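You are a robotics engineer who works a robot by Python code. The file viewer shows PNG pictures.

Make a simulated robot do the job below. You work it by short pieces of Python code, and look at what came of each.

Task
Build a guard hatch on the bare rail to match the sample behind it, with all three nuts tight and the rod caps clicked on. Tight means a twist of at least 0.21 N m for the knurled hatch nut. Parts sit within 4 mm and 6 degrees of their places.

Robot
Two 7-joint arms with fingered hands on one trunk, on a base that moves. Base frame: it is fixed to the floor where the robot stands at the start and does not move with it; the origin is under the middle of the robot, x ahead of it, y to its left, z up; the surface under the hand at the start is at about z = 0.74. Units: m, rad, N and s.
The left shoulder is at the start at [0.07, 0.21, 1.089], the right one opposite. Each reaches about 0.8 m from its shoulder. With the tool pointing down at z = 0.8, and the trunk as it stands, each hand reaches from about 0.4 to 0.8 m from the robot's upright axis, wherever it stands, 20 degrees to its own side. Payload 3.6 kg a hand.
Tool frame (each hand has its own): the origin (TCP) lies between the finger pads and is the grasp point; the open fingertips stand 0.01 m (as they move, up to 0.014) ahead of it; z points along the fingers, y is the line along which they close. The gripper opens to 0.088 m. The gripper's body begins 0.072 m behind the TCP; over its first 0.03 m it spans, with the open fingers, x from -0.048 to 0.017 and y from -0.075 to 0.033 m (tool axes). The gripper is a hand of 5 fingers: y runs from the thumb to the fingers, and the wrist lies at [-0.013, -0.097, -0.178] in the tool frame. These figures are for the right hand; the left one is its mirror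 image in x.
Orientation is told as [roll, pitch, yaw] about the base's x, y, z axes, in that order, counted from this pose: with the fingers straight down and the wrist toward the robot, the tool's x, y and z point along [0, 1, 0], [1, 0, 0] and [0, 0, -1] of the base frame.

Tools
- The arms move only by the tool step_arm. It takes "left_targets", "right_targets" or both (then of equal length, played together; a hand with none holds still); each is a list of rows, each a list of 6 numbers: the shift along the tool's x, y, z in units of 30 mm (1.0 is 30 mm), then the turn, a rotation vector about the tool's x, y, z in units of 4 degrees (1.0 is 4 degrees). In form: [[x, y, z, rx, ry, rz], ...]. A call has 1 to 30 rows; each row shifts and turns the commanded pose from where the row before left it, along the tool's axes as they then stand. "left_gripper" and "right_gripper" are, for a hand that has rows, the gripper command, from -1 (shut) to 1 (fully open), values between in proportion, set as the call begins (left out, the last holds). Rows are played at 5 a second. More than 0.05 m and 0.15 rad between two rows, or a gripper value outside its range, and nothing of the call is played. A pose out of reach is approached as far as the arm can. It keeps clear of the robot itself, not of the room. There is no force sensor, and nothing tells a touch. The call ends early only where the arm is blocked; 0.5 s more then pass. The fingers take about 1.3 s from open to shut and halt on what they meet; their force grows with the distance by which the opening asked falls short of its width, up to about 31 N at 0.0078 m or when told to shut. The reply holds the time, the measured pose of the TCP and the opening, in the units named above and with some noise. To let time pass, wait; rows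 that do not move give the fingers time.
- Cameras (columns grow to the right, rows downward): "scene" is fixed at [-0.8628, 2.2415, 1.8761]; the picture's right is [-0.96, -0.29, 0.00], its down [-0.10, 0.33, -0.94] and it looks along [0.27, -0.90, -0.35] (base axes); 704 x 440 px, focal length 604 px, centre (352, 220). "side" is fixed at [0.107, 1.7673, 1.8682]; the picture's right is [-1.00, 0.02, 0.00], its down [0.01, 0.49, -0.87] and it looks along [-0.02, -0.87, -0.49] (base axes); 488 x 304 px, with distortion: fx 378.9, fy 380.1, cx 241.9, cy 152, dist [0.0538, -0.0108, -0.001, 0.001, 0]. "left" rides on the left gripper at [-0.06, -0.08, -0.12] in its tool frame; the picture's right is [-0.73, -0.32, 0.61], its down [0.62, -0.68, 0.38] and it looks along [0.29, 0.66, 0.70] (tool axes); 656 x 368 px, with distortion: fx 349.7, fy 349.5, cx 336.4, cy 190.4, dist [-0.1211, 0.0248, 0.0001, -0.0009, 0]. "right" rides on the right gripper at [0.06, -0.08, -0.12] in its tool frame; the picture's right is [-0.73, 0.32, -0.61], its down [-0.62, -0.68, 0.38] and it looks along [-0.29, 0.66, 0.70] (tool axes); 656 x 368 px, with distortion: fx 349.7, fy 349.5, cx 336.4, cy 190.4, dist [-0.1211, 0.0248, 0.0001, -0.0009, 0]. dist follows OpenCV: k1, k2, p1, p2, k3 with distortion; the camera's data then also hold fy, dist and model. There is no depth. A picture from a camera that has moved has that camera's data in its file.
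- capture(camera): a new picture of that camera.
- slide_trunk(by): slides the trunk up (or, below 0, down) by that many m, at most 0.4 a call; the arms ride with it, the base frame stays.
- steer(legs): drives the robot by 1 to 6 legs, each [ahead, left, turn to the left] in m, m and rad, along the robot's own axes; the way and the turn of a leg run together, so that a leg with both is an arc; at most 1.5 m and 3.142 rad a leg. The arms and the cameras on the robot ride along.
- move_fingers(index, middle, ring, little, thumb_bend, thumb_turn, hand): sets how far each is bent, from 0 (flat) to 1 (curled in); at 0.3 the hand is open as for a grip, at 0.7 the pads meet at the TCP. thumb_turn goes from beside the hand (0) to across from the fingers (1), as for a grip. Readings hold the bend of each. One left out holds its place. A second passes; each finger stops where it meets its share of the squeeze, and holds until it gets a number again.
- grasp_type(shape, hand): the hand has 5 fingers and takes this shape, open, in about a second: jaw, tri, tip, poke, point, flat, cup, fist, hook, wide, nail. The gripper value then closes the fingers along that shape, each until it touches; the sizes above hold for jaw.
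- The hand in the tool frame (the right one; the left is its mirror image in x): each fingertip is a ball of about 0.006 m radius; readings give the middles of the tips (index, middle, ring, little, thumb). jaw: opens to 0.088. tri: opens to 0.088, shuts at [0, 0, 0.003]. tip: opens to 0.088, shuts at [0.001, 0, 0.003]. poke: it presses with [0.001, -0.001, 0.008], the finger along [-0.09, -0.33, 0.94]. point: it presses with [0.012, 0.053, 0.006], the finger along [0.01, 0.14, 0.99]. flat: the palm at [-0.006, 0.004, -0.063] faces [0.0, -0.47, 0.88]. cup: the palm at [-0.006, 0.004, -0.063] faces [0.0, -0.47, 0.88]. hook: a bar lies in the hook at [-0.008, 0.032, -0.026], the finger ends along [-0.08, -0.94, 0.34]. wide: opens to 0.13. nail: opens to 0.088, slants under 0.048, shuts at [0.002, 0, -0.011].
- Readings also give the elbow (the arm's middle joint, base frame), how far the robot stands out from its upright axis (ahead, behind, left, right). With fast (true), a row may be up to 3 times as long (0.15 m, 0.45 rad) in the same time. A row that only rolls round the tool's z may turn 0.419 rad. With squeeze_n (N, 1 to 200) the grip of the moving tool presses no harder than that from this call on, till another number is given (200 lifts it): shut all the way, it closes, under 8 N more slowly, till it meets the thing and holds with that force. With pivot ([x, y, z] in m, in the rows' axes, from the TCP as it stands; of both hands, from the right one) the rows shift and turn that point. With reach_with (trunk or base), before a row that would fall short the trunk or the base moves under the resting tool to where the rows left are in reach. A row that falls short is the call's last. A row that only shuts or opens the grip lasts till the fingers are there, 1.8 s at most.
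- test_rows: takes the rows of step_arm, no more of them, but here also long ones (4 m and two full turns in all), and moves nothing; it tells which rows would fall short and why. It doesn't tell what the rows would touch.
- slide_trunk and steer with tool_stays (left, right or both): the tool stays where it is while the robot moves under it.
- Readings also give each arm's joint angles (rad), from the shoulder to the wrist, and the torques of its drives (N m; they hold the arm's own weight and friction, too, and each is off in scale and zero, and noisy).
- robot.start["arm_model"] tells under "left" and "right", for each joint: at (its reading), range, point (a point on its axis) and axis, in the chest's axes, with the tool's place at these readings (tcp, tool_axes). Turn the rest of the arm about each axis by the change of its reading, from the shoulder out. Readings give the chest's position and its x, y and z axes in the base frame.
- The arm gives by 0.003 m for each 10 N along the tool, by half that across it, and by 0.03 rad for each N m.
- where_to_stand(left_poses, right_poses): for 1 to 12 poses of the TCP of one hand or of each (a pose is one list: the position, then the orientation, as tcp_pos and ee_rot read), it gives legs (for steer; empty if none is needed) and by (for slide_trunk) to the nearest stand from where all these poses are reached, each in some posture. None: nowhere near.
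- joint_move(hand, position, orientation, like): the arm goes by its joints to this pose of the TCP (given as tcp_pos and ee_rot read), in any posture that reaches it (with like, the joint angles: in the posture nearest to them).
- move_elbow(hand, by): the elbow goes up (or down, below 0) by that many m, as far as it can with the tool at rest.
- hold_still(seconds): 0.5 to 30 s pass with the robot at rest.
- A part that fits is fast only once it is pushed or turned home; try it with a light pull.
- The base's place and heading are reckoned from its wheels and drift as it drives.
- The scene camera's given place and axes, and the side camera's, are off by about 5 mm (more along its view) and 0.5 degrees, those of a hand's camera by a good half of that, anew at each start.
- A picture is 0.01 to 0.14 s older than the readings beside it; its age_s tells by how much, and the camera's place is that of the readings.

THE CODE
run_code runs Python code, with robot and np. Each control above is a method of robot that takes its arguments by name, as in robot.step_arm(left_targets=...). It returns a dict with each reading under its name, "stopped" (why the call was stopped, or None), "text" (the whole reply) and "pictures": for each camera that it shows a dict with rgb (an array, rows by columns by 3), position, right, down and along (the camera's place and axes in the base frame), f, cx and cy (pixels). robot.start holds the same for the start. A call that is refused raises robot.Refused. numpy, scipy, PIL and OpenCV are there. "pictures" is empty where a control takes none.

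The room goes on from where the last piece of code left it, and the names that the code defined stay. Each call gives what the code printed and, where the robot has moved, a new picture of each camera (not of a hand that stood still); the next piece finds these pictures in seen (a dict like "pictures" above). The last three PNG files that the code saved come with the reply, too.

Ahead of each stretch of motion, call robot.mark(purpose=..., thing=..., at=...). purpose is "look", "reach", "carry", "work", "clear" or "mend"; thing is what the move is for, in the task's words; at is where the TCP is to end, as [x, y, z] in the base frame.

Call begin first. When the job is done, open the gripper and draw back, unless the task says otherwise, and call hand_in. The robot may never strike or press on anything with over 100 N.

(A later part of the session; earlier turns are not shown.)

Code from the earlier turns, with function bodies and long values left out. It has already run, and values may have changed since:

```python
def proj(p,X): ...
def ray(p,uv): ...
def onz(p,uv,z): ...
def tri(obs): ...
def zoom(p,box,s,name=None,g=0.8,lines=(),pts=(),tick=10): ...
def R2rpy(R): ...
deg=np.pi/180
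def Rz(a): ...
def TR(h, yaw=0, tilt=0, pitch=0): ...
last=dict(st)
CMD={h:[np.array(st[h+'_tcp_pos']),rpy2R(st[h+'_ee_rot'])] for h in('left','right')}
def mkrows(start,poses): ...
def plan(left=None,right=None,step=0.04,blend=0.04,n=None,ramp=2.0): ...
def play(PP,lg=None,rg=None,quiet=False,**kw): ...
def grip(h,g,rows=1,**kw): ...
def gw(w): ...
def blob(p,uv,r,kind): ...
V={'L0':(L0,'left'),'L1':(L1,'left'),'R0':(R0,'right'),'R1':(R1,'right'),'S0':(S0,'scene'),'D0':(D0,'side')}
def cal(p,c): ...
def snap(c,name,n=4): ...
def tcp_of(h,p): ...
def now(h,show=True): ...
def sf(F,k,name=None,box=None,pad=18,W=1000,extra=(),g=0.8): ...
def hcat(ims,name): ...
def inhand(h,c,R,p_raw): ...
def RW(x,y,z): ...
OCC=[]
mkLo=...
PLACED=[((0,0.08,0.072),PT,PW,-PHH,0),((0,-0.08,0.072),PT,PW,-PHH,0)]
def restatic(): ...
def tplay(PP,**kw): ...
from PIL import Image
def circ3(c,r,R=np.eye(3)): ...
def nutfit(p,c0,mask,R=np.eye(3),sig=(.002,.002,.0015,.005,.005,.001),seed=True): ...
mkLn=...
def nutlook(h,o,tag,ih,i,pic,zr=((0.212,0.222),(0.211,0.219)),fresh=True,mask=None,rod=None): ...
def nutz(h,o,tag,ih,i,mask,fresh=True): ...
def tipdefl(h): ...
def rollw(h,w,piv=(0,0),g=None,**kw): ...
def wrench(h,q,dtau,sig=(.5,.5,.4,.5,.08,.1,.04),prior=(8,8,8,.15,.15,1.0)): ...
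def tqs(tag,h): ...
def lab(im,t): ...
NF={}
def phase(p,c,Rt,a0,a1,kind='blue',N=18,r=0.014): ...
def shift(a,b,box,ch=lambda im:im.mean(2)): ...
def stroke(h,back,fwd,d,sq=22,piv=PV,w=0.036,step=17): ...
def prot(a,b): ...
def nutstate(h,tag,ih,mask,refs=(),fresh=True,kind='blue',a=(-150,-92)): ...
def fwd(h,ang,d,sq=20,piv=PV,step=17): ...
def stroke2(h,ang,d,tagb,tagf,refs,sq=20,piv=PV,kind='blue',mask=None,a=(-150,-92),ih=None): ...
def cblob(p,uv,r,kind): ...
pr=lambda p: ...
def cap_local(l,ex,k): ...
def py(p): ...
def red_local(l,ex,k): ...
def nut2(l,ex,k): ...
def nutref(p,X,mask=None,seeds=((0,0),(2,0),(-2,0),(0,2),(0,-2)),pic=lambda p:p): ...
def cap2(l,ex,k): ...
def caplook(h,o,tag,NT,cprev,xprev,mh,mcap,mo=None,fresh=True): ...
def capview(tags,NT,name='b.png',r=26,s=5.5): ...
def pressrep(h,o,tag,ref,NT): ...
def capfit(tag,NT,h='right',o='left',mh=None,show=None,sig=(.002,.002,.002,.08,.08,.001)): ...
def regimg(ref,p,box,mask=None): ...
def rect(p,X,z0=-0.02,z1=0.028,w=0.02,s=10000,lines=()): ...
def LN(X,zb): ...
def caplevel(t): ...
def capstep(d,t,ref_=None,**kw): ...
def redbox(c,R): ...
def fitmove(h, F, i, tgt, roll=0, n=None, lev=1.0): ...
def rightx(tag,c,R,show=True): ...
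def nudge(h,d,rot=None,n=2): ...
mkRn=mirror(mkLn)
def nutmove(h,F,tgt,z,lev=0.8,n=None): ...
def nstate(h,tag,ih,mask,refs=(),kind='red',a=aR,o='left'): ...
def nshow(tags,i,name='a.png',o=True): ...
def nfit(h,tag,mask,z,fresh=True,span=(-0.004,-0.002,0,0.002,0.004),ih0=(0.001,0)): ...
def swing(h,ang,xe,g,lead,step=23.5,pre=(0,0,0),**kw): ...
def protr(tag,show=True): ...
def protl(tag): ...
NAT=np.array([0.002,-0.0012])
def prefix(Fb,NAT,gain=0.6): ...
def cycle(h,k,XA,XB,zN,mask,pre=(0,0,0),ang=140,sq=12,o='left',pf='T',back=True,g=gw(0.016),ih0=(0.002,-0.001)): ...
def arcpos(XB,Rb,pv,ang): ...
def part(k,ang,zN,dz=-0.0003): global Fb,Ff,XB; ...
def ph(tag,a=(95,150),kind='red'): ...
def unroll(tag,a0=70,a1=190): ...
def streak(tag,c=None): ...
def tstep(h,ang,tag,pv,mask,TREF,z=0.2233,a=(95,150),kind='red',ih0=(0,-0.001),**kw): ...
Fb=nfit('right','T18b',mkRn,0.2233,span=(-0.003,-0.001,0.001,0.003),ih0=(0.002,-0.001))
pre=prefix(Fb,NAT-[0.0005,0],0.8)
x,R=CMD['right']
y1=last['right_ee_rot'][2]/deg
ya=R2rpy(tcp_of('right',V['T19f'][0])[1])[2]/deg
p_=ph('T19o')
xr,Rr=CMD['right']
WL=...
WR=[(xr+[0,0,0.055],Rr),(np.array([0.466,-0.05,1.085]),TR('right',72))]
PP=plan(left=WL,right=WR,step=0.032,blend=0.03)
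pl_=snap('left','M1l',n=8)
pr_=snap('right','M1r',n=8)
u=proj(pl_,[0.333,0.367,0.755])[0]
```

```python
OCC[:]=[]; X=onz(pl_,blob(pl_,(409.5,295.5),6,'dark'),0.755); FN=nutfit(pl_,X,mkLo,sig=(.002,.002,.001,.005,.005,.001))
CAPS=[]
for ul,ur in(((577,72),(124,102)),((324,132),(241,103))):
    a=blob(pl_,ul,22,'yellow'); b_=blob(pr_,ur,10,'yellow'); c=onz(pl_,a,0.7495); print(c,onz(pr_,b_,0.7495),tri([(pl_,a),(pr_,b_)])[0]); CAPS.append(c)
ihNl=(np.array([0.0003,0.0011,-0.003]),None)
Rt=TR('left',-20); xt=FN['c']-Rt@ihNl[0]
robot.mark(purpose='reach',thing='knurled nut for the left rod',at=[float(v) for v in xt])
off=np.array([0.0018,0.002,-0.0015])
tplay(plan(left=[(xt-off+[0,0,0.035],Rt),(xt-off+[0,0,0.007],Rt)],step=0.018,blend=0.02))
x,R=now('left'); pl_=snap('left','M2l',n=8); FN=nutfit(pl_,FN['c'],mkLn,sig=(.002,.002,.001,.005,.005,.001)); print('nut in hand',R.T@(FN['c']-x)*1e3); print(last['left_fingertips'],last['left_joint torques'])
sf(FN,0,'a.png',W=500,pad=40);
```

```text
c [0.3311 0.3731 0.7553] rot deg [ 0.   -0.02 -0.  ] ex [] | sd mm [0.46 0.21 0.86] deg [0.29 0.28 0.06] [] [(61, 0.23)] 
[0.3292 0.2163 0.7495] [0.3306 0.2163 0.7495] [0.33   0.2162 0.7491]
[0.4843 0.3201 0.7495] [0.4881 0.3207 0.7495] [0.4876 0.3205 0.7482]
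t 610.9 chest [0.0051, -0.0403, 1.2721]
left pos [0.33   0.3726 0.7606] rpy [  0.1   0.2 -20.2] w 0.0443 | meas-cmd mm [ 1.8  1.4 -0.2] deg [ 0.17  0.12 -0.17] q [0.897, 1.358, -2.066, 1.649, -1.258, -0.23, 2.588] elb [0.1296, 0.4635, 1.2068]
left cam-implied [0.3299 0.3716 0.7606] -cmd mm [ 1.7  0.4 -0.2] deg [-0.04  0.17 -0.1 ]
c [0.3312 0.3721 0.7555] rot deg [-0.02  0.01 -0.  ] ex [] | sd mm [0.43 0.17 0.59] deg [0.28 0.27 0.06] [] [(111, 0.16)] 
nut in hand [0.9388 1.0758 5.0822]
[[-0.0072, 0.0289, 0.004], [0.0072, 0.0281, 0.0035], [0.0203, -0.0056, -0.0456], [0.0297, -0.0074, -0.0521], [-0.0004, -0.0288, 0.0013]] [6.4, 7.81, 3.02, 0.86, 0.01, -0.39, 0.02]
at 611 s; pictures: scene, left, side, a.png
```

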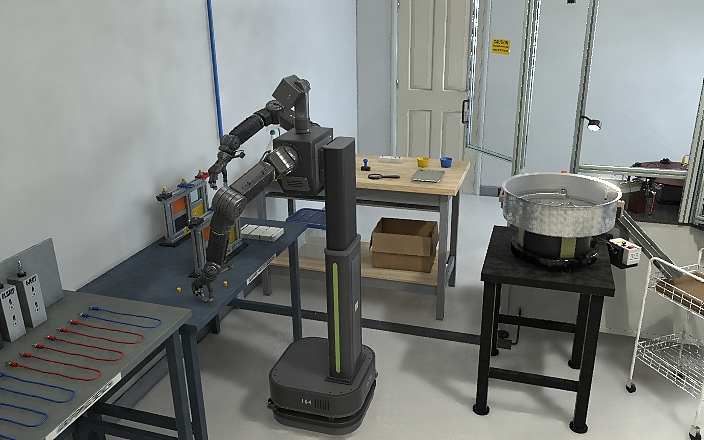

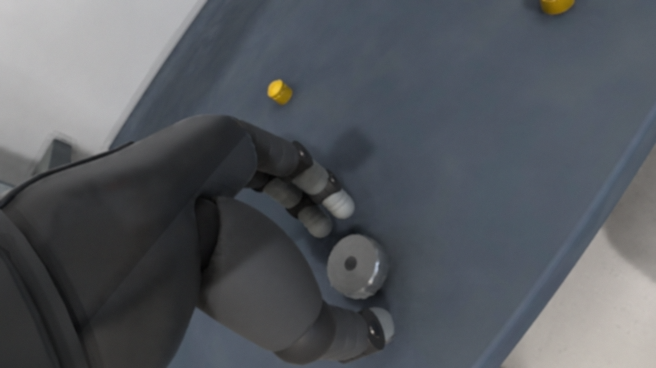

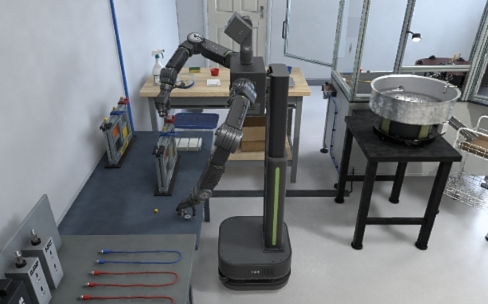

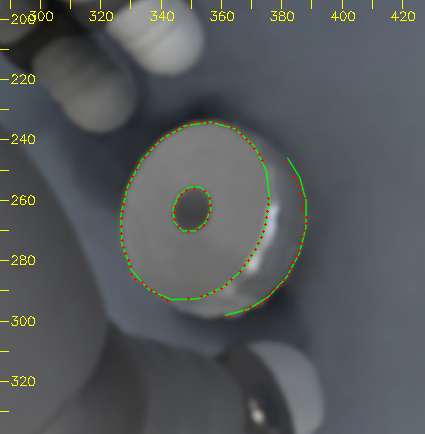

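```python
x,R=CMD['left']; d=R@[0.0004,0,0.0074]
play({'left':[(x+d*0.5,R),(x+d*0.85,R),(x+d,R)]},quiet=True)
grip('left',-1,squeeze_n=11,quiet=True)
robot.mark(purpose='carry',thing='knurled nut for the left rod',at=[0.476,0.153,1.013])
x,R=CMD['left']
play({'left':[(x+[0,0,z],R) for z in(0.005,0.015,0.03)]})
x,R=now('left'); pl_=snap('left','M3l',n=8); FN=nutfit(pl_,x+R@ihNl[0],mkLn,sig=(.001,.001,.001,.04,.04,.001)); ihNl=inhand('left',FN['c'],FN['R'],V['M3l'][0]); print(ihNl); print(last['left_fingertips'])
sf(FN,0,'a.png',W=500,pad=40)
Rt=TR('left',-60); xt=RW(0.001,0.161,0.2615)-Rt@ihNl[0]-np.array([0.002,0.001,-0.001])
PP=plan(left=[(np.array([0.335,0.365,0.92]),TR('left',-25)),(np.array([0.41,0.26,1.06]),TR('left',-48)),(xt+[0,0,0.014],Rt),(xt,Rt)],step=0.036,blend=0.05); print(len(PP['left']))
print(robot.test_rows(left_targets=mkrows(CMD['left'],PP['left']))['text'][:600])
```

```text
t 614.8 chest [0.0048, -0.0404, 1.2721]
left pos [0.3305 0.3718 0.7832] rpy [  0.2   0.2 -20.2] w 0.0202 | meas-cmd mm [ 2.2  0.2 -0.2] deg [ 0.22  0.1  -0.17] q [0.96, 1.426, -2.075, 1.73, -1.098, -0.187, 2.409] elb [0.1196, 0.47, 1.2189]
left cam-implied [0.3301 0.3721 0.7837] -cmd mm [1.7 0.5 0.3] deg [ 0.04  0.12 -0.04]
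c [0.3277 0.3725 0.7866] rot deg [-0.87  1.46 -0.01] ex [] | sd mm [0.57 0.24 0.73] deg [1.48 0.98 0.06] [] [(96, 0.22)] 
(array([-0.0004, -0.0024, -0.0029]), array([[ 0.3423,  0.9393,  0.023 ],
       [ 0.9393, -0.3427,  0.0166],
       [ 0.0235,  0.0159, -0.9996]]))
[[-0.0077, 0.0143, 0.0034], [0.0068, 0.0147, 0.0024], [0.0213, -0.0049, -0.0554], [0.0313, -0.0051, -0.0587], [0.0003, -0.019, 0.0024]]
16
every row is in reach
left fingertips at the last pose, as now bent (base frame): [[0.479, 0.136, 1.044], [0.492, 0.142, 1.044], [0.494, 0.167, 1.102], [0.503, 0.172, 1.106], [0.469, 0.168, 1.045]]
at 615 s; pictures: scene, left, side, a.png
```

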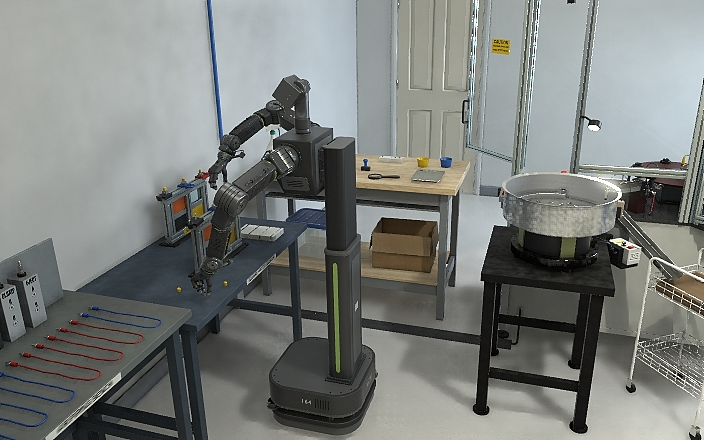

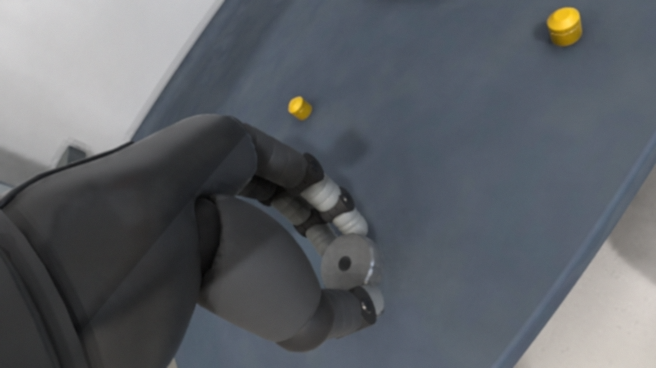

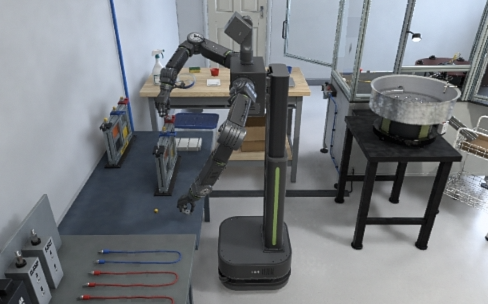

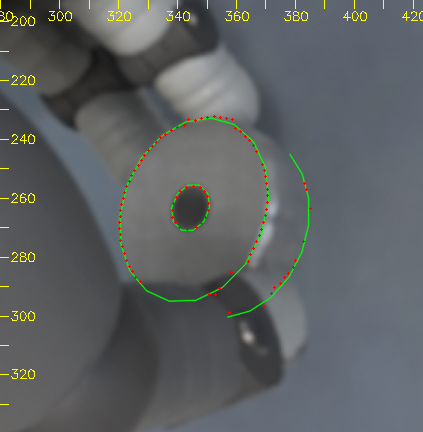

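```python
pr_=cal(*V['M1r']); u=proj(pr_,RW(0,0.19,0.215))[0]
ps2=cal(*V['R5l']); ps3=cal(*V['S30r'])
def onx(p,uv,x):
    v=ray(p,uv); return p['position']+v*(x-p['position'][0])/v[0]
hcat([zoom(pr_,(u[0]-45,u[1]-40,u[0]+35,u[1]+50),7,lines=[circ3(RW(0.002,0.16,0.237),0.003),circ3(RW(0.002,0.16,0.209),0.003)]),zoom(ps2,(180,30,260,110),7)],'a.png')
XS=onz(ps3,(470.5,97.5),1.011); print(XS)
for nm,uv in(('pin top',(450,67)),('pin base',(441.5,73)),('knuckle top centre',(438,74))): print(nm,(onx(ps3,uv,XS[0])-XS)*1e3+[0,0,222.5])
```

```text
[ 0.8055 -0.1154  1.011 ]
pin top [  0.      47.309  227.7255]
pin base [  0.      47.6027 215.1268]
knuckle top centre [  0.      49.2257 211.0403]
at 615 s; pictures: a.png
```

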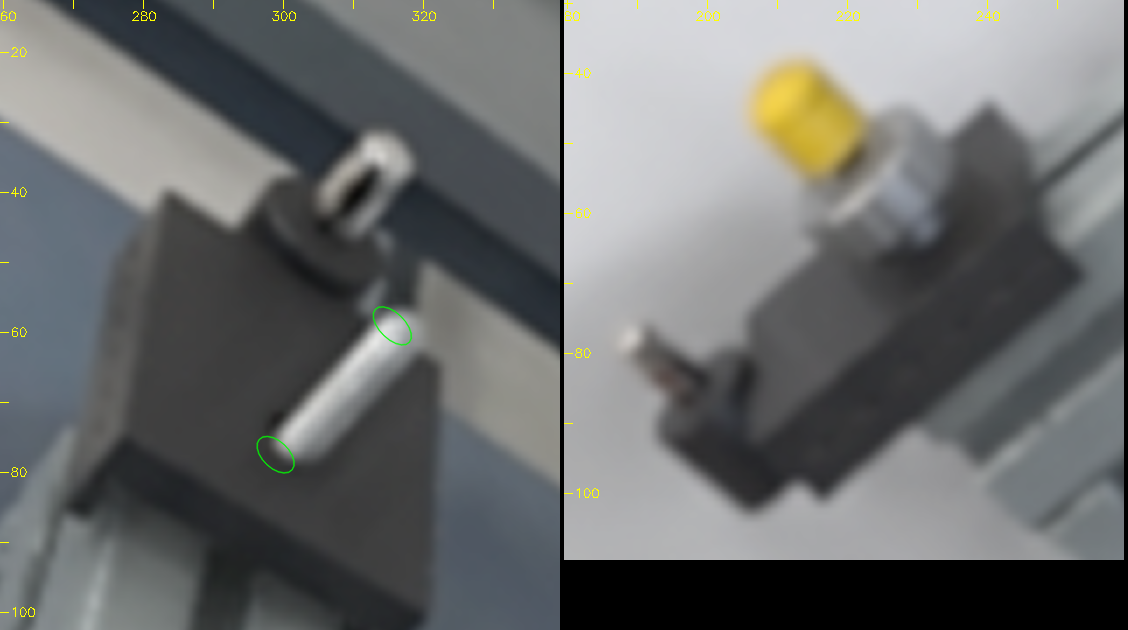

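```python
play(PP)
pg=lambda p:p
F,ihNl=nutlook('left','right','M4',ihNl,1,pg,mask=mkLn,zr=((0.213,0.226),(0.213,0.228))); print(last['left_joint torques'],last['left_fingertips'])
```

```text
t 618.7 chest [0.0055, -0.0406, 1.2718]
left pos [0.4771 0.1519 1.048 ] rpy [  0.1   0.1 -60. ] w 0.0198 | meas-cmd mm [ 0.   0.7 -0. ] deg [ 0.08 -0.02 -0.05] q [1.04, 1.1, -1.077, 1.988, 1.525, -1.049, -0.274] elb [0.2159, 0.433, 1.1997]
left cam-implied [0.4763 0.153  1.0465] -cmd mm [-0.8  1.7 -1.6] deg [ 0.14  0.08 -0.1 ]
c [0.4747 0.1549 1.0493] rot deg [ -0.71   1.7  -40.07] ex [] | sd mm [0.45 0.26 0.64] deg [1.42 0.8  0.06] [] [(102, 0.23)] 
  rod edges mm -1.4 4.65 width 6.05
  rod edges mm -5.96 0.16 width 6.12
nut top rel rod mm [-1.57 -0.  ] hub [-2.02  0.14] z top 260.8 tilt [-0.7  1.7] [-0.8  1.6]
in hand [-0.3 -2.5 -2.8] change deg [ 0.2  0.1 -0. ]
[14.06, 3.89, 6.24, 1.45, 0.08, 0.39, 0.03] [[-0.0077, 0.0143, 0.0034], [0.0068, 0.0147, 0.0024], [0.0213, -0.0049, -0.0554], [0.0313, -0.0051, -0.0587], [-0.001, -0.0189, 0.0021]]
at 619 s; pictures: scene, left, side, a.png
```

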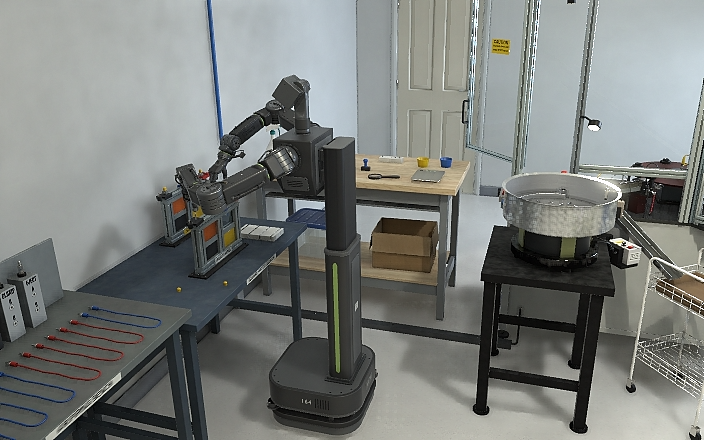

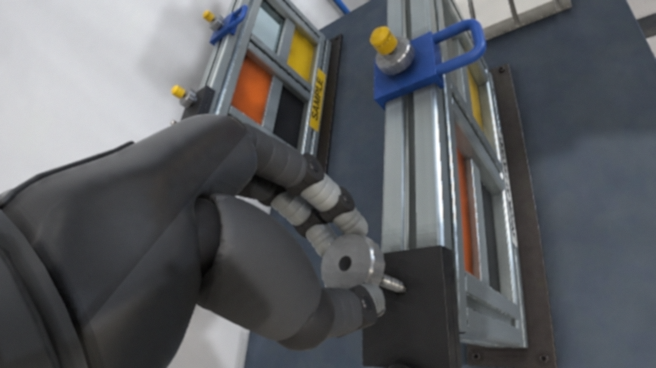

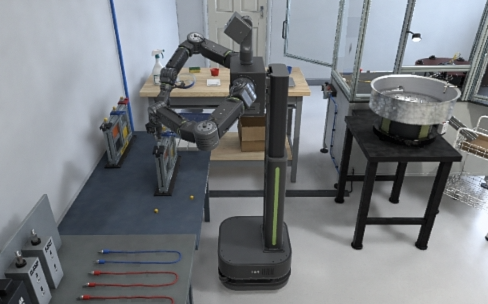

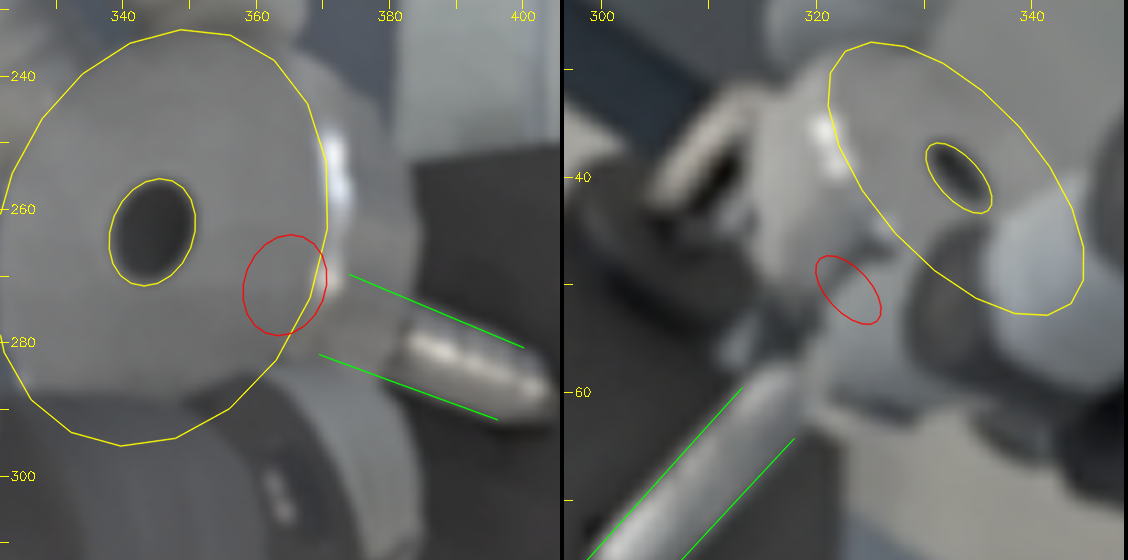

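```python
nutmove('left',F,(-0.2,0),254.5,lev=0.6)
F,ihNl=nutlook('left','right','M5',ihNl,1,pg,mask=mkLn,zr=((0.213,0.221),(0.213,0.224))); print(last['left_joint torques'],last['left_fingertips'])
```

```text
move mm [ 1.6 -0.1 -6.2] rot [-0.3 -1.1  0. ]
t 619.6 chest [0.0053, -0.0403, 1.2731]
left pos [0.4799 0.1531 1.0423] rpy [  0.6  -0.7 -60.2] w 0.0198 | meas-cmd mm [1.3 1.9 0.5] deg [ 0.05  0.17 -0.21] q [1.023, 1.101, -1.077, 1.983, 1.515, -1.019, -0.291] elb [0.2146, 0.4296, 1.2007]
left cam-implied [0.479  0.1521 1.0417] -cmd mm [ 0.4  1.  -0.1] deg [-0.07  0.12 -0.22]
c [0.4776 0.154  1.0442] rot deg [ -0.58   0.54 -40.19] ex [] | sd mm [0.46 0.27 0.63] deg [1.41 0.8  0.06] [] [(102, 0.24)] 
  rod edges mm -2.96 3.06 width 6.01
  rod edges mm -5.95 0.16 width 6.11
nut top rel rod mm [1.66 0.58] hub [1.46 0.56] z top 255.7 tilt [-0.6  0.5] [-0.4  0.6]
in hand [-0.3 -2.3 -2.5] change deg [-0.1 -0.1 -0. ]
[13.95, 5.18, 6.58, 1.52, 0.18, 0.37, 0.02] [[-0.0077, 0.0143, 0.0034], [0.0068, 0.0147, 0.0024], [0.0213, -0.0049, -0.0554], [0.0313, -0.0051, -0.0587], [-0.001, -0.0189, 0.0021]]
at 620 s; pictures: scene, left, side, a.png
```

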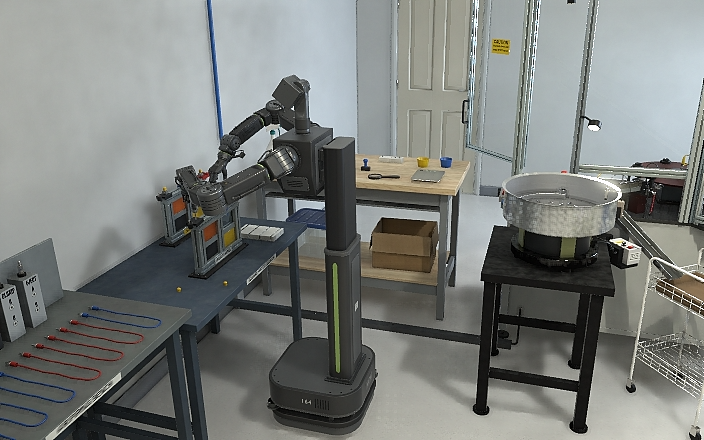

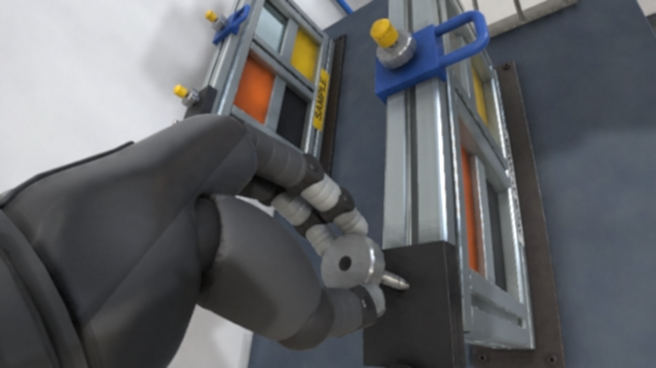

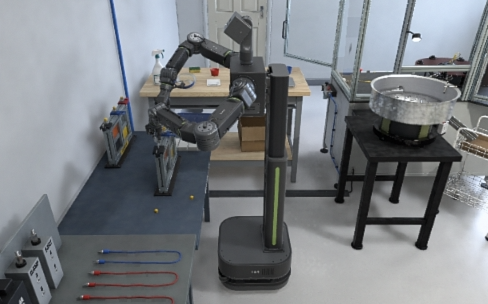

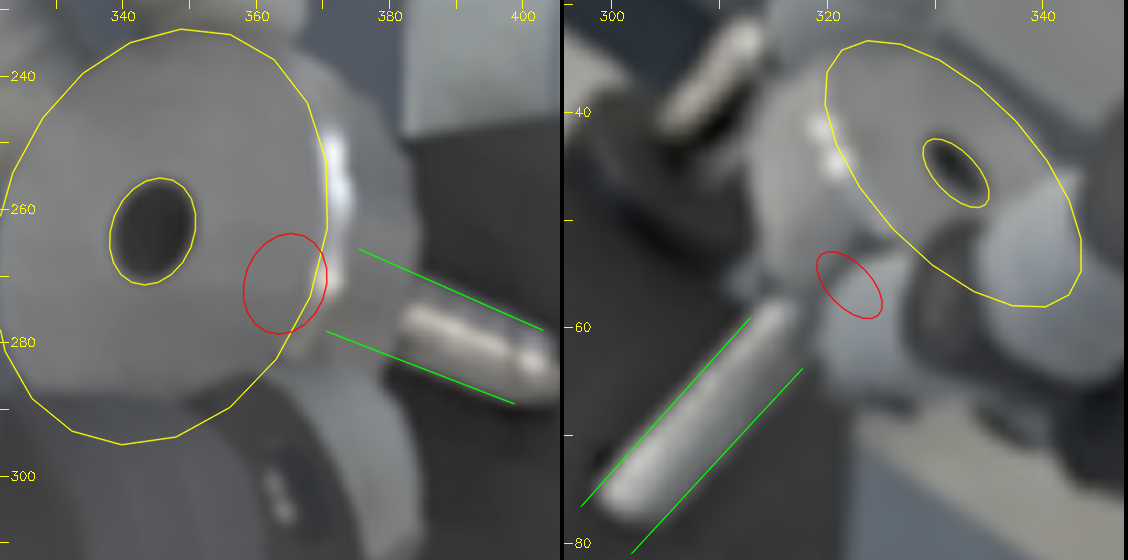

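```python
x,R=CMD['left']; d=np.array([-0.0009,-0.0001,0])
play({'left':[(x+d+[0,0,-z],R) for z in(0.0015,0.004,0.0075)]})
F,ih2=nutlook('left','right','M6',ihNl,1,pg,mask=mkLn,zr=((0.212,0.217),(0.213,0.220))); print(last['left_joint torques'],last['left_fingertips'])
wrench('left',last['left_joint angles'],tqs('M6l','left')-tqs('M5l','left'))
```

```text
t 620.7 chest [0.005, -0.0405, 1.2731]
left pos [0.4794 0.1518 1.0334] rpy [  0.5  -0.7 -60. ] w 0.0198 | meas-cmd mm [ 1.7  0.7 -0.9] deg [-0.08  0.29 -0.04] q [1.007, 1.1, -1.084, 1.977, 1.503, -1.005, -0.297] elb [0.2122, 0.4324, 1.1976]
left cam-implied [0.4794 0.1523 1.0335] -cmd mm [ 1.7  1.2 -0.8] deg [ 0.    0.12 -0.2 ]
c [0.478  0.1546 1.036 ] rot deg [ -1.49   0.8  -40.17] ex [] | sd mm [0.46 0.27 0.62] deg [1.3  0.78 0.06] [] [(95, 0.2)] 
  rod edges mm -1.84 4.12 width 5.96
  rod edges mm -5.88 0.14 width 6.02
nut top rel rod mm [0.94 0.5 ] hub [0.55 0.35] z top 247.6 tilt [-1.5  0.8] [-1.5  0.7]
in hand [-0.  -2.6 -2.5] change deg [-0.1 -1.  -0. ]
[13.93, 5.16, 6.41, 1.27, -0.04, 0.42, -0.01] [[-0.0066, 0.014, 0.0032], [0.0074, 0.0137, 0.0039], [0.0213, -0.0035, -0.0551], [0.0313, -0.0051, -0.0587], [-0.001, -0.0189, 0.0021]]
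hand exerts F [ 1.1 -0.  -1. ] M [ 0.03 -0.01  0.02] sd [0.94 0.8  0.92 0.13 0.14 0.1 ]
at 621 s; pictures: scene, left, side, a.png
```

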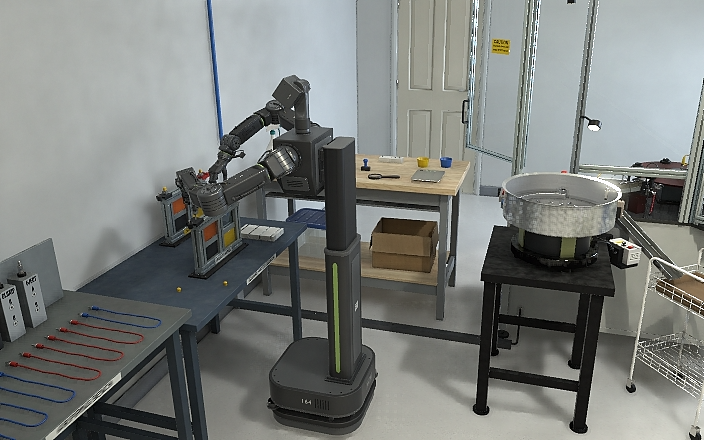

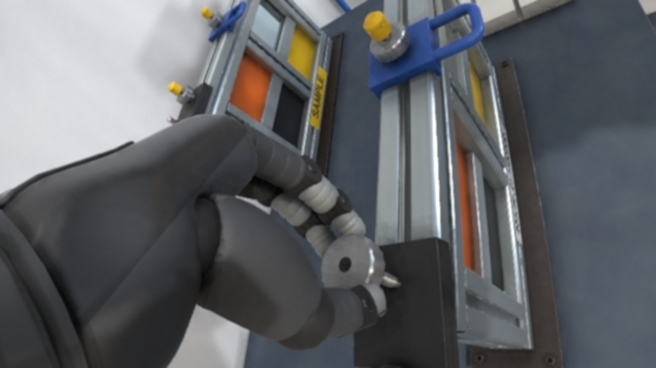

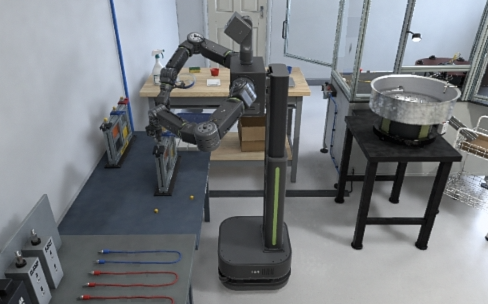

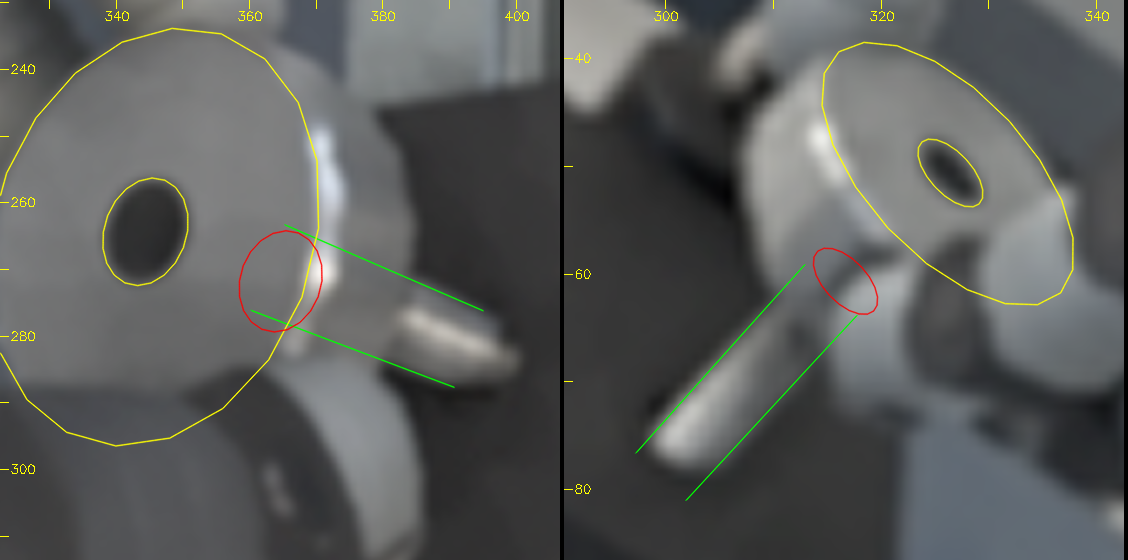

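```python
ihNl=ih2
nudge('left',(-0.4,0,-6),n=2)
F,ih2=nutz('left',None,'M7',ihNl,1,mkLn)
w=wrench('left',last['left_joint angles'],tqs('M7l','left')-tqs('M5l','left'))
ok=abs(ih2[0][2]-ihNl[0][2])<0.001 and np.hypot(*F['R'][:2,2])<4*deg and w[2]>-3
print(ok)
if ok:
    nudge('left',(0,0,-14.5),n=4); F,ih2=nutz('left','right','M8',ihNl,1,mkLn); wrench('left',last['left_joint angles'],tqs('M8l','left')-tqs('M5l','left')); print(last['left_fingertips'])
```

```text
t 621.5 chest [0.0049, -0.0403, 1.2731]
left pos [0.4795 0.1519 1.0271] rpy [  0.5  -0.7 -60. ] w 0.0199 | meas-cmd mm [ 2.2  0.8 -1.2] deg [-0.08  0.29 -0.04] q [0.997, 1.094, -1.089, 1.972, 1.494, -0.993, -0.298] elb [0.2118, 0.4284, 1.1943]
left cam-implied [0.4789 0.1512 1.0282] -cmd mm [ 1.6  0.2 -0.1] deg [ 0.02  0.23 -0.15]
nut [  0.9   0.4 242.2] tilt [1.1 0.7] in hand [-0.2 -2.7 -2.4] tq [14.08, 4.21, 6.62, 1.52, -0.1, 0.52, 0.0]
hand exerts F [ 1.9 -1.2 -1.2] M [ 0.12 -0.01  0.04] sd [0.94 0.81 0.92 0.13 0.14 0.1 ]
True
t 622.6 chest [0.0057, -0.0409, 1.2721]
left pos [0.4781 0.1521 1.0139] rpy [  0.6  -0.7 -60.2] w 0.0204 | meas-cmd mm [0.8 1.  0.1] deg [ 0.05  0.17 -0.16] q [0.969, 1.091, -1.1, 1.96, 1.475, -0.963, -0.314] elb [0.2137, 0.428, 1.1901]
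left cam-implied [0.478  0.1532 1.0139] -cmd mm [0.7 2.1 0.1] deg [ 0.08  0.19 -0.13]
nut [  0.    2.3 227.9] tilt [0.8 0.6] in hand [-0.1 -2.6 -2.5] tq [14.94, 4.98, 6.99, 0.82, -0.25, 0.63, -0.07]
hand exerts F [ 2.8  0.1 -0.2] M [ 0.06  0.01 -0.02] sd [0.95 0.8  0.93 0.13 0.14 0.1 ]
[[-0.0081, 0.014, 0.0027], [0.0074, 0.0137, 0.0039], [0.0213, -0.0035, -0.0551], [0.0313, -0.0051, -0.0587], [-0.0004, -0.0195, 0.0018]]
at 623 s; pictures: scene, left, side, a.png
```

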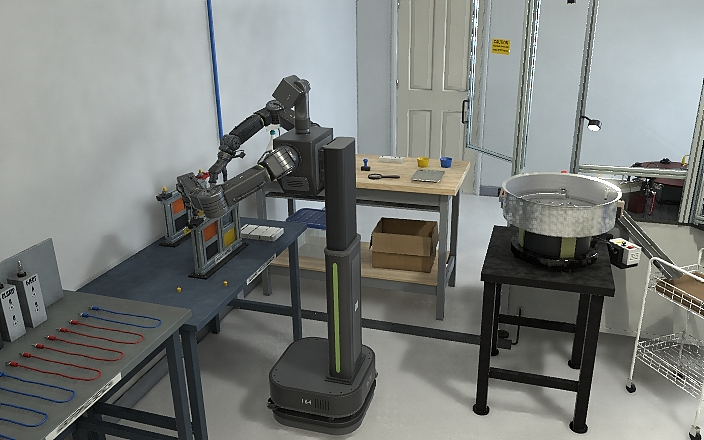

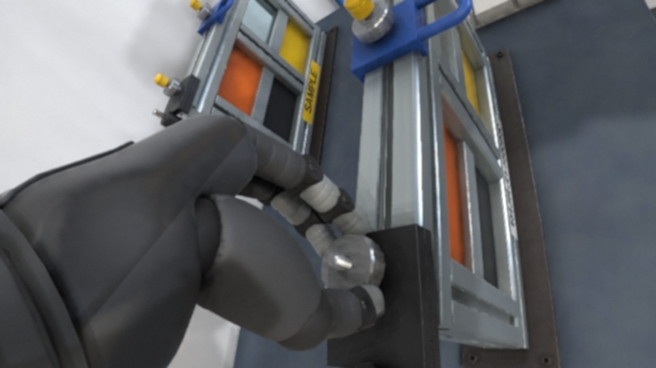

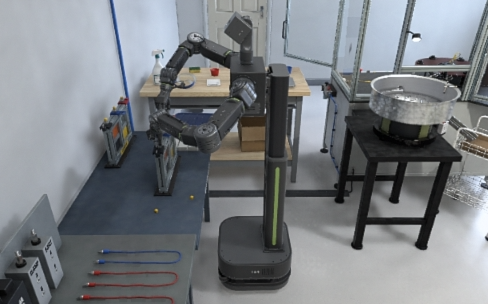

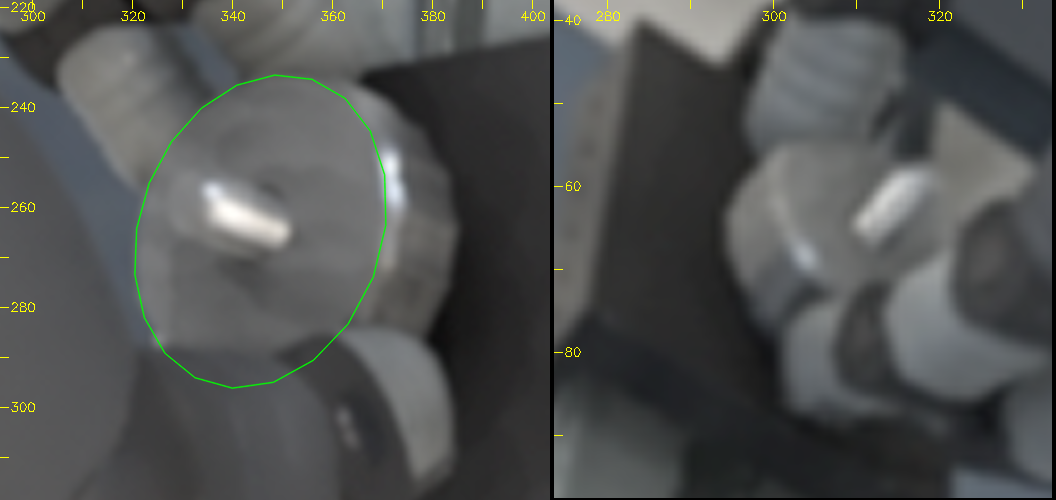

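```python
x,R=CMD['left']; R2=TR('left',-60); pv=np.array([0,-0.002,0.003]); x2=x+R@pv-R2@pv+[-0.0005,0,-0.003]
play({'left':[((x+x2)/2,R),(x2,R2)]},quiet=True)
F,ih2=nutz('left',None,'M9',ihNl,1,mkLn); w=wrench('left',last['left_joint angles'],tqs('M9l','left')-tqs('M5l','left'))
robot.mark(purpose='work',thing='knurled nut on the left rod: screw down',at=[0.477,0.152,1.010])
if w[2]<-1.5:
    x,R=CMD['left']; pvL=np.array([0.0,-0.001]); XBl=x+(R-R@Rz(65))@np.r_[pvL,0]+[0,0,0.001]
    swing('left',65,XBl,gw(0.016),(0.5,),step=19,squeeze_n=12)
    Ff=nfit('left','U1f',mkLn,0.2265,span=(-0.003,-0.001,0.001,0.003),ih0=(0,-0.002)); snap('right','U1fo',n=10); nshow(['U1f'],1)
```

```text
left cam-implied [0.4773 0.1514 1.0126] -cmd mm [0.4 0.4 1.8] deg [ 0.   -0.36 -0.11]
nut [ -0.2   0.5 227.3] tilt [0.7 0.2] in hand [ 0.3 -2.3 -3.2] tq [10.44, 5.38, 4.44, 1.22, -0.17, 0.08, -0.06]
hand exerts F [ 1.1 -0.8 -7.5] M [-0.05 -0.09  0.02] sd [0.94 0.8  0.93 0.13 0.14 0.1 ]
t 625.2 pivot [-0. -1.] mid [ 476.3  150.9 1011.8] meas-cmd [ 1.9  0.5 -0.3] yaw -124.8 q [ 1.41  0.82 -1.6   1.48  2.13 -1.42 -1.62]
U1f sc 58 in hand [-0.8 -2.6 -3. ] rail [  1.2 160.2 226.4] tips [[-6.7, 13.7, 3.5], [6.9, 14.1, 2.8], [-2.3, -18.2, 2.1]] tq [18.55, -0.18, 5.51, 0.24, 0.28, 0.42, -0.13]
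at 625 s; pictures: scene, left, side, a.png
```

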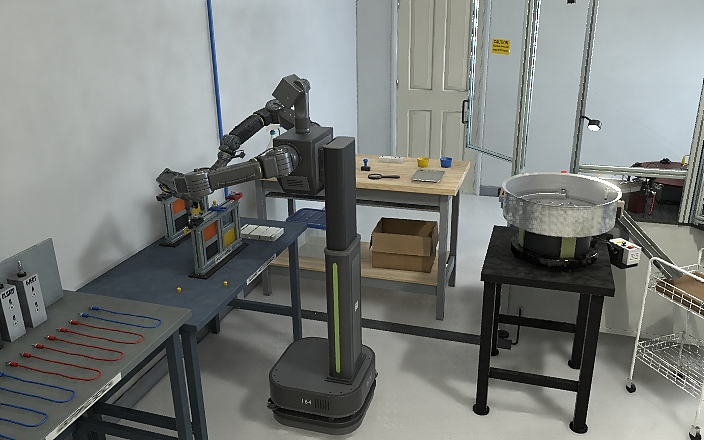

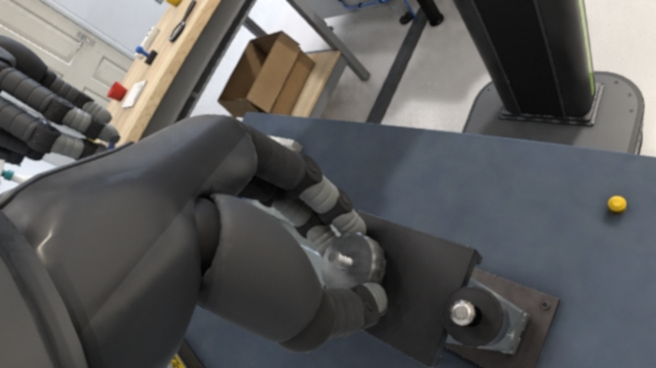

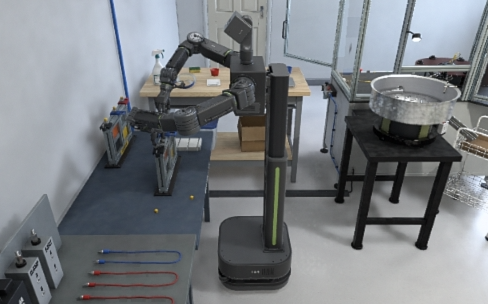

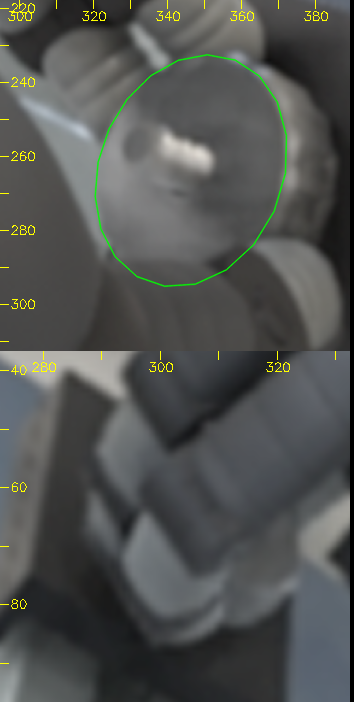

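```python
NATl=np.array([0.0,-0.001])
XBl=CMD['left'][0]+Ff['Rt']@[-0.0005,-0.001,0]+[0,0,0.001]
XAl=arcpos(XBl,CMD['left'][1],np.array([0.0,0.0]),140)+[0,0,0.0003]
print(XAl,XBl)
swing('left',-140,XAl,gw(0.036),(0.5,))
Fb=nfit('left','U2b',mkLn,0.2265,ih0=(0,-0.001)); snap('right','U2bo',n=10); nshow(['U1f','U2b'],1)
```

```text
[0.476  0.1522 1.0131] [0.476  0.1522 1.0128]
t 627.4 pivot [-0.4 -0.4] mid [ 476.3  151.6 1013.1] meas-cmd [1.8 0.6 0.4] yaw 15.1 q [ 1.56  0.94 -1.85  2.22  0.72 -1.38  1.7 ]
U2b sc 91 in hand [-0.  -0.1 -2.6] rail [  0.9 159.5 227.1] tips [[-8.5, 24.0, 4.1], [7.0, 23.7, 3.7], [0.4, -25.2, 2.7]] tq [16.01, 0.12, 5.89, 0.79, -0.34, -0.1, 0.03]
at 627 s; pictures: scene, left, side, a.png
```

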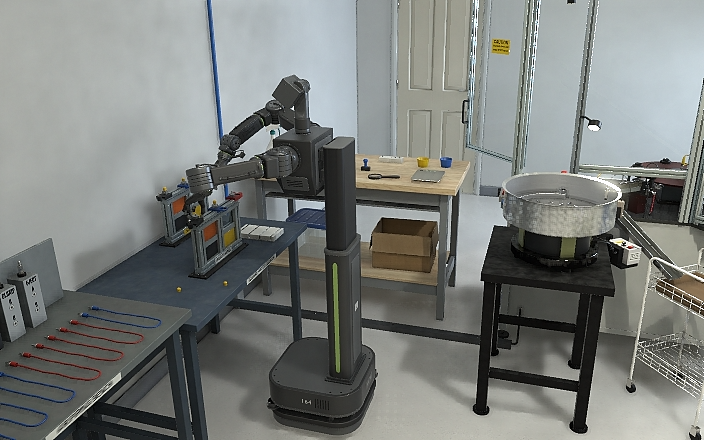

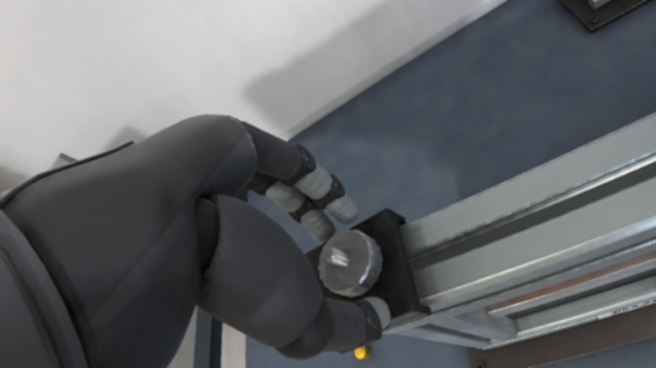

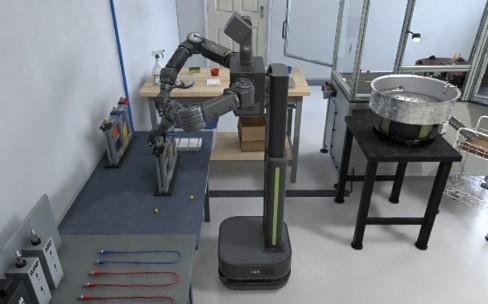

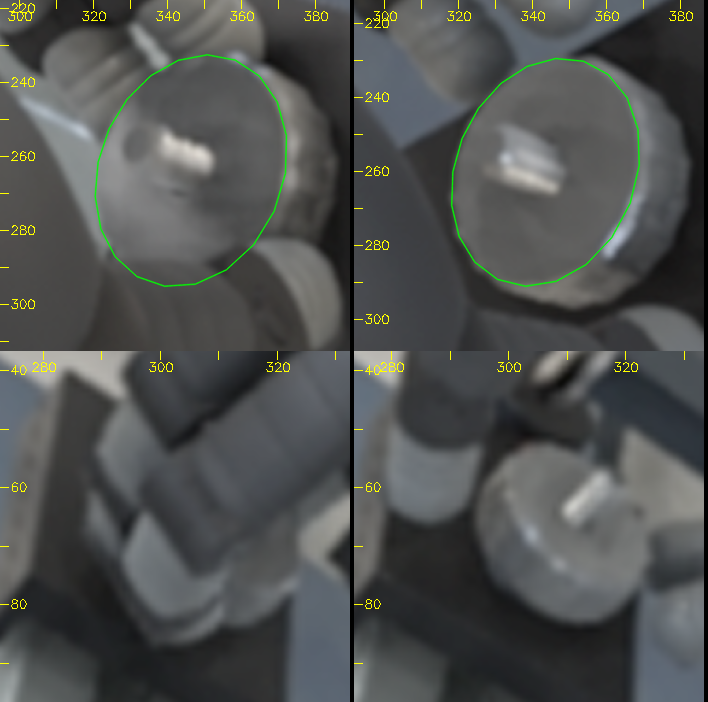

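```python
zN=0.2268
def runL(k0,k1):
    global XAl,XBl,zN,Fb,Ff
    for k in range(k0,k1):
        zN-=0.00037; XAl=XAl+[0,0,-0.00035]; XBl=XBl+[0,0,-0.00035]
        pre=prefix(Fb,NATl); XAl=XAl+pre*0.4
        Ff,_=cycle('left',k,XAl,XBl,zN,mkLn,pre=pre,sq=13,o='right',pf='U',back=False,ih0=(0,-0.001))
        w=np.zeros(6)
        if k>3: w=wrench('left',last['left_joint angles'],tqs(f'U{k}f','left')-np.mean([tqs(f'U{j}f','left') for j in range(2,k)],0))
        if abs(Ff['shear'])>5 or w[5]<-0.15: print('RESISTS'); return k
        e=Ff['Rt']@np.r_[Ff['ih'][:2]-NATl,0]
        if np.linalg.norm(e)>0.0015 and np.linalg.norm(e)<0.006: XBl=XBl+e*0.35
        swing('left',-140,XAl,gw(0.036),(0.5,))
        Fb=nfit('left',f'U{k+1}b',mkLn,zN,span=(-0.003,-0.001,0.001,0.003),ih0=(0,-0.001)); snap('right',f'U{k+1}bo',n=10)
        if np.linalg.norm(Fb['ih'][:2]-NATl)>0.0045: print('OFF'); return k
    return k
k=runL(2,7)
hcat([protr(f'U{j}b') for j in range(2,k+2) if f'U{j}b' in NF],'b.png'); nshow([f'U{j}b' for j in range(k-2,k+2) if f'U{j}b' in NF],1)
```

```text
t 630.1 pivot [0. 0.] mid [ 476.   152.2 1012.4] meas-cmd [ 2.9  1.6 -1.7] yaw -124.7 q [ 1.55  0.82 -1.81  1.48  2.25 -1.33 -1.69]
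U2f sc 56 in hand [-0.1 -0.5 -3. ] rail [  2.  160.8 227.1] tips [[-6.8, 16.1, 2.9], [6.7, 16.2, 3.6], [-2.4, -17.7, 2.0]] tq [19.92, -1.16, 7.65, -0.26, 0.52, 0.51, -0.14]
   shear 2.4
t 632.4 pivot [-0. -0.] mid [ 476.   152.2 1012.7] meas-cmd [ 1.5  1.6 -0.3] yaw 14.9 q [ 1.67  0.92 -1.99  2.22  0.74 -1.32  1.75]
U3b sc 88 in hand [-1.5 -0.3 -2.4] rail [  0.5 159.  226.4] tips [[-7.3, 24.6, 3.1], [6.9, 24.6, 3.2], [0.0, -25.1, 2.2]] tq [14.65, -0.71, 5.71, 0.63, -0.33, -0.06, 0.04]
t 635.2 pivot [ 0.5 -0. ] mid [ 476.   151.6 1012.1] meas-cmd [ 1.8  0.7 -1.3] yaw -125.0 q [ 1.61  0.81 -1.88  1.49  2.28 -1.31 -1.7 ]
U3f sc 58 in hand [-0.4 -0.9 -3.3] rail [  2.2 161.8 225.1] tips [[-6.4, 15.8, 3.1], [7.1, 15.5, 3.6], [0.5, -16.6, 1.4]] tq [20.88, -0.76, 7.51, 0.1, 0.75, 0.05, -0.02]
   shear -0.1
t 637.4 pivot [ 0.2 -0. ] mid [ 476.   152.  1012.4] meas-cmd [ 1.7  0.9 -0.6] yaw 15.1 q [ 1.69  0.92 -2.01  2.22  0.74 -1.31  1.76]
U4b sc 86 in hand [-0.2 -0.2 -2.6] rail [  2.5 159.4 226.3] tips [[-6.6, 22.7, 3.3], [7.2, 23.4, 2.8], [-0.6, -25.1, 2.1]] tq [14.85, -0.61, 5.96, 0.45, -0.36, -0.05, 0.03]
t 640.1 pivot [ 0.2 -0. ] mid [ 476.   152.  1011.7] meas-cmd [3.1 1.3 0.7] yaw -125.4 q [ 1.59  0.81 -1.87  1.49  2.27 -1.32 -1.7 ]
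U4f sc 60 in hand [-0.1 -0.2 -2.1] rail [  1.6 160.6 225.6] tips [[-6.8, 15.2, 2.0], [8.3, 15.2, 3.3], [-1.1, -17.0, 1.8]] tq [19.38, 0.51, 6.81, 0.15, 0.74, -0.16, 0.02]
   shear 1.9
hand exerts F [-2.6  1.7 -0.3] M [-0.16 -0.02  0.11] sd [0.86 0.72 0.82 0.12 0.14 0.08]
t 642.4 pivot [ 0.2 -0. ] mid [ 476.  152. 1012.] meas-cmd [1.2 0.5 0.3] yaw 15.0 q [ 1.68  0.92 -2.    2.22  0.73 -1.32  1.76]
U5b sc 89 in hand [ 0.2 -0.3 -1.4] rail [  1.1 160.1 226.9] tips [[-8.0, 24.2, 3.1], [8.0, 24.3, 3.6], [0.8, -24.6, 2.9]] tq [15.95, -0.57, 5.49, 0.25, -0.29, -0.13, -0.01]
t 645.2 pivot [ 0.2 -0. ] mid [ 476.   152.  1011.4] meas-cmd [-0.3  2.1  0.3] yaw -125.2 q [ 1.58  0.81 -1.86  1.48  2.27 -1.32 -1.7 ]
U5f sc 55 in hand [ 1.4 -0.1 -2.8] rail [  2.5 160.5 225.2] tips [[-8.2, 15.0, 2.8], [6.9, 16.7, 2.5], [-0.5, -17.1, 2.3]] tq [21.05, -1.64, 7.94, -0.51, 0.65, 0.46, -0.14]
   shear -0.2
hand exerts F [ 2.1 -1.2  0.7] M [ 0.1   0.04 -0.1 ] sd [0.86 0.71 0.81 0.12 0.14 0.08]
t 648.1 pivot [ 0.2 -0. ] mid [ 476.   152.  1011.7] meas-cmd [ 2.1  0.3 -0.9] yaw 14.8 q [ 1.7   0.91 -2.01  2.22  0.75 -1.32  1.76]
U6b sc 87 in hand [ 0.2 -0.6 -3.7] rail [  1.2 159.7 225. ] tips [[-6.8, 22.6, 3.0], [6.6, 24.0, 3.2], [-0.9, -24.8, 2.7]] tq [14.74, -0.88, 5.41, 0.42, -0.42, -0.04, 0.02]
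t 651.7 pivot [-0.1 -0.1] mid [ 476.3  151.8 1011. ] meas-cmd [ 3.1  2.1 -1.6] yaw -124.9 q [ 1.6   0.81 -1.87  1.49  2.28 -1.32 -1.7 ]
U6f sc 52 in hand [-0.4 -1.  -3.2] rail [  0.6 160.9 224.9] tips [[-7.7, 16.4, 4.0], [6.6, 16.9, 2.7], [-0.1, -16.6, 2.6]] tq [23.14, 0.06, 8.22, 0.12, 0.88, 0.1, 0.0]
   shear -0.5
hand exerts F [0.2 1.4 4.9] M [ 0.01 -0.05  0.06] sd [0.86 0.72 0.82 0.12 0.14 0.08]
t 654.7 pivot [-0.1 -0.1] mid [ 476.3  151.8 1011.3] meas-cmd [ 2.7  0.6 -0.7] yaw 14.7 q [ 1.7   0.92 -2.    2.22  0.75 -1.32  1.75]
U7b sc 90 in hand [ 0.2 -1.2 -2.9] rail [  0.8 159.4 225.6] tips [[-7.5, 24.3, 2.8], [6.8, 24.0, 3.8], [0.1, -25.3, 3.3]] tq [14.61, -0.58, 5.5, 0.42, -0.42, -0.04, 0.04]
at 655 s; pictures: scene, side, b.png, a.png
```

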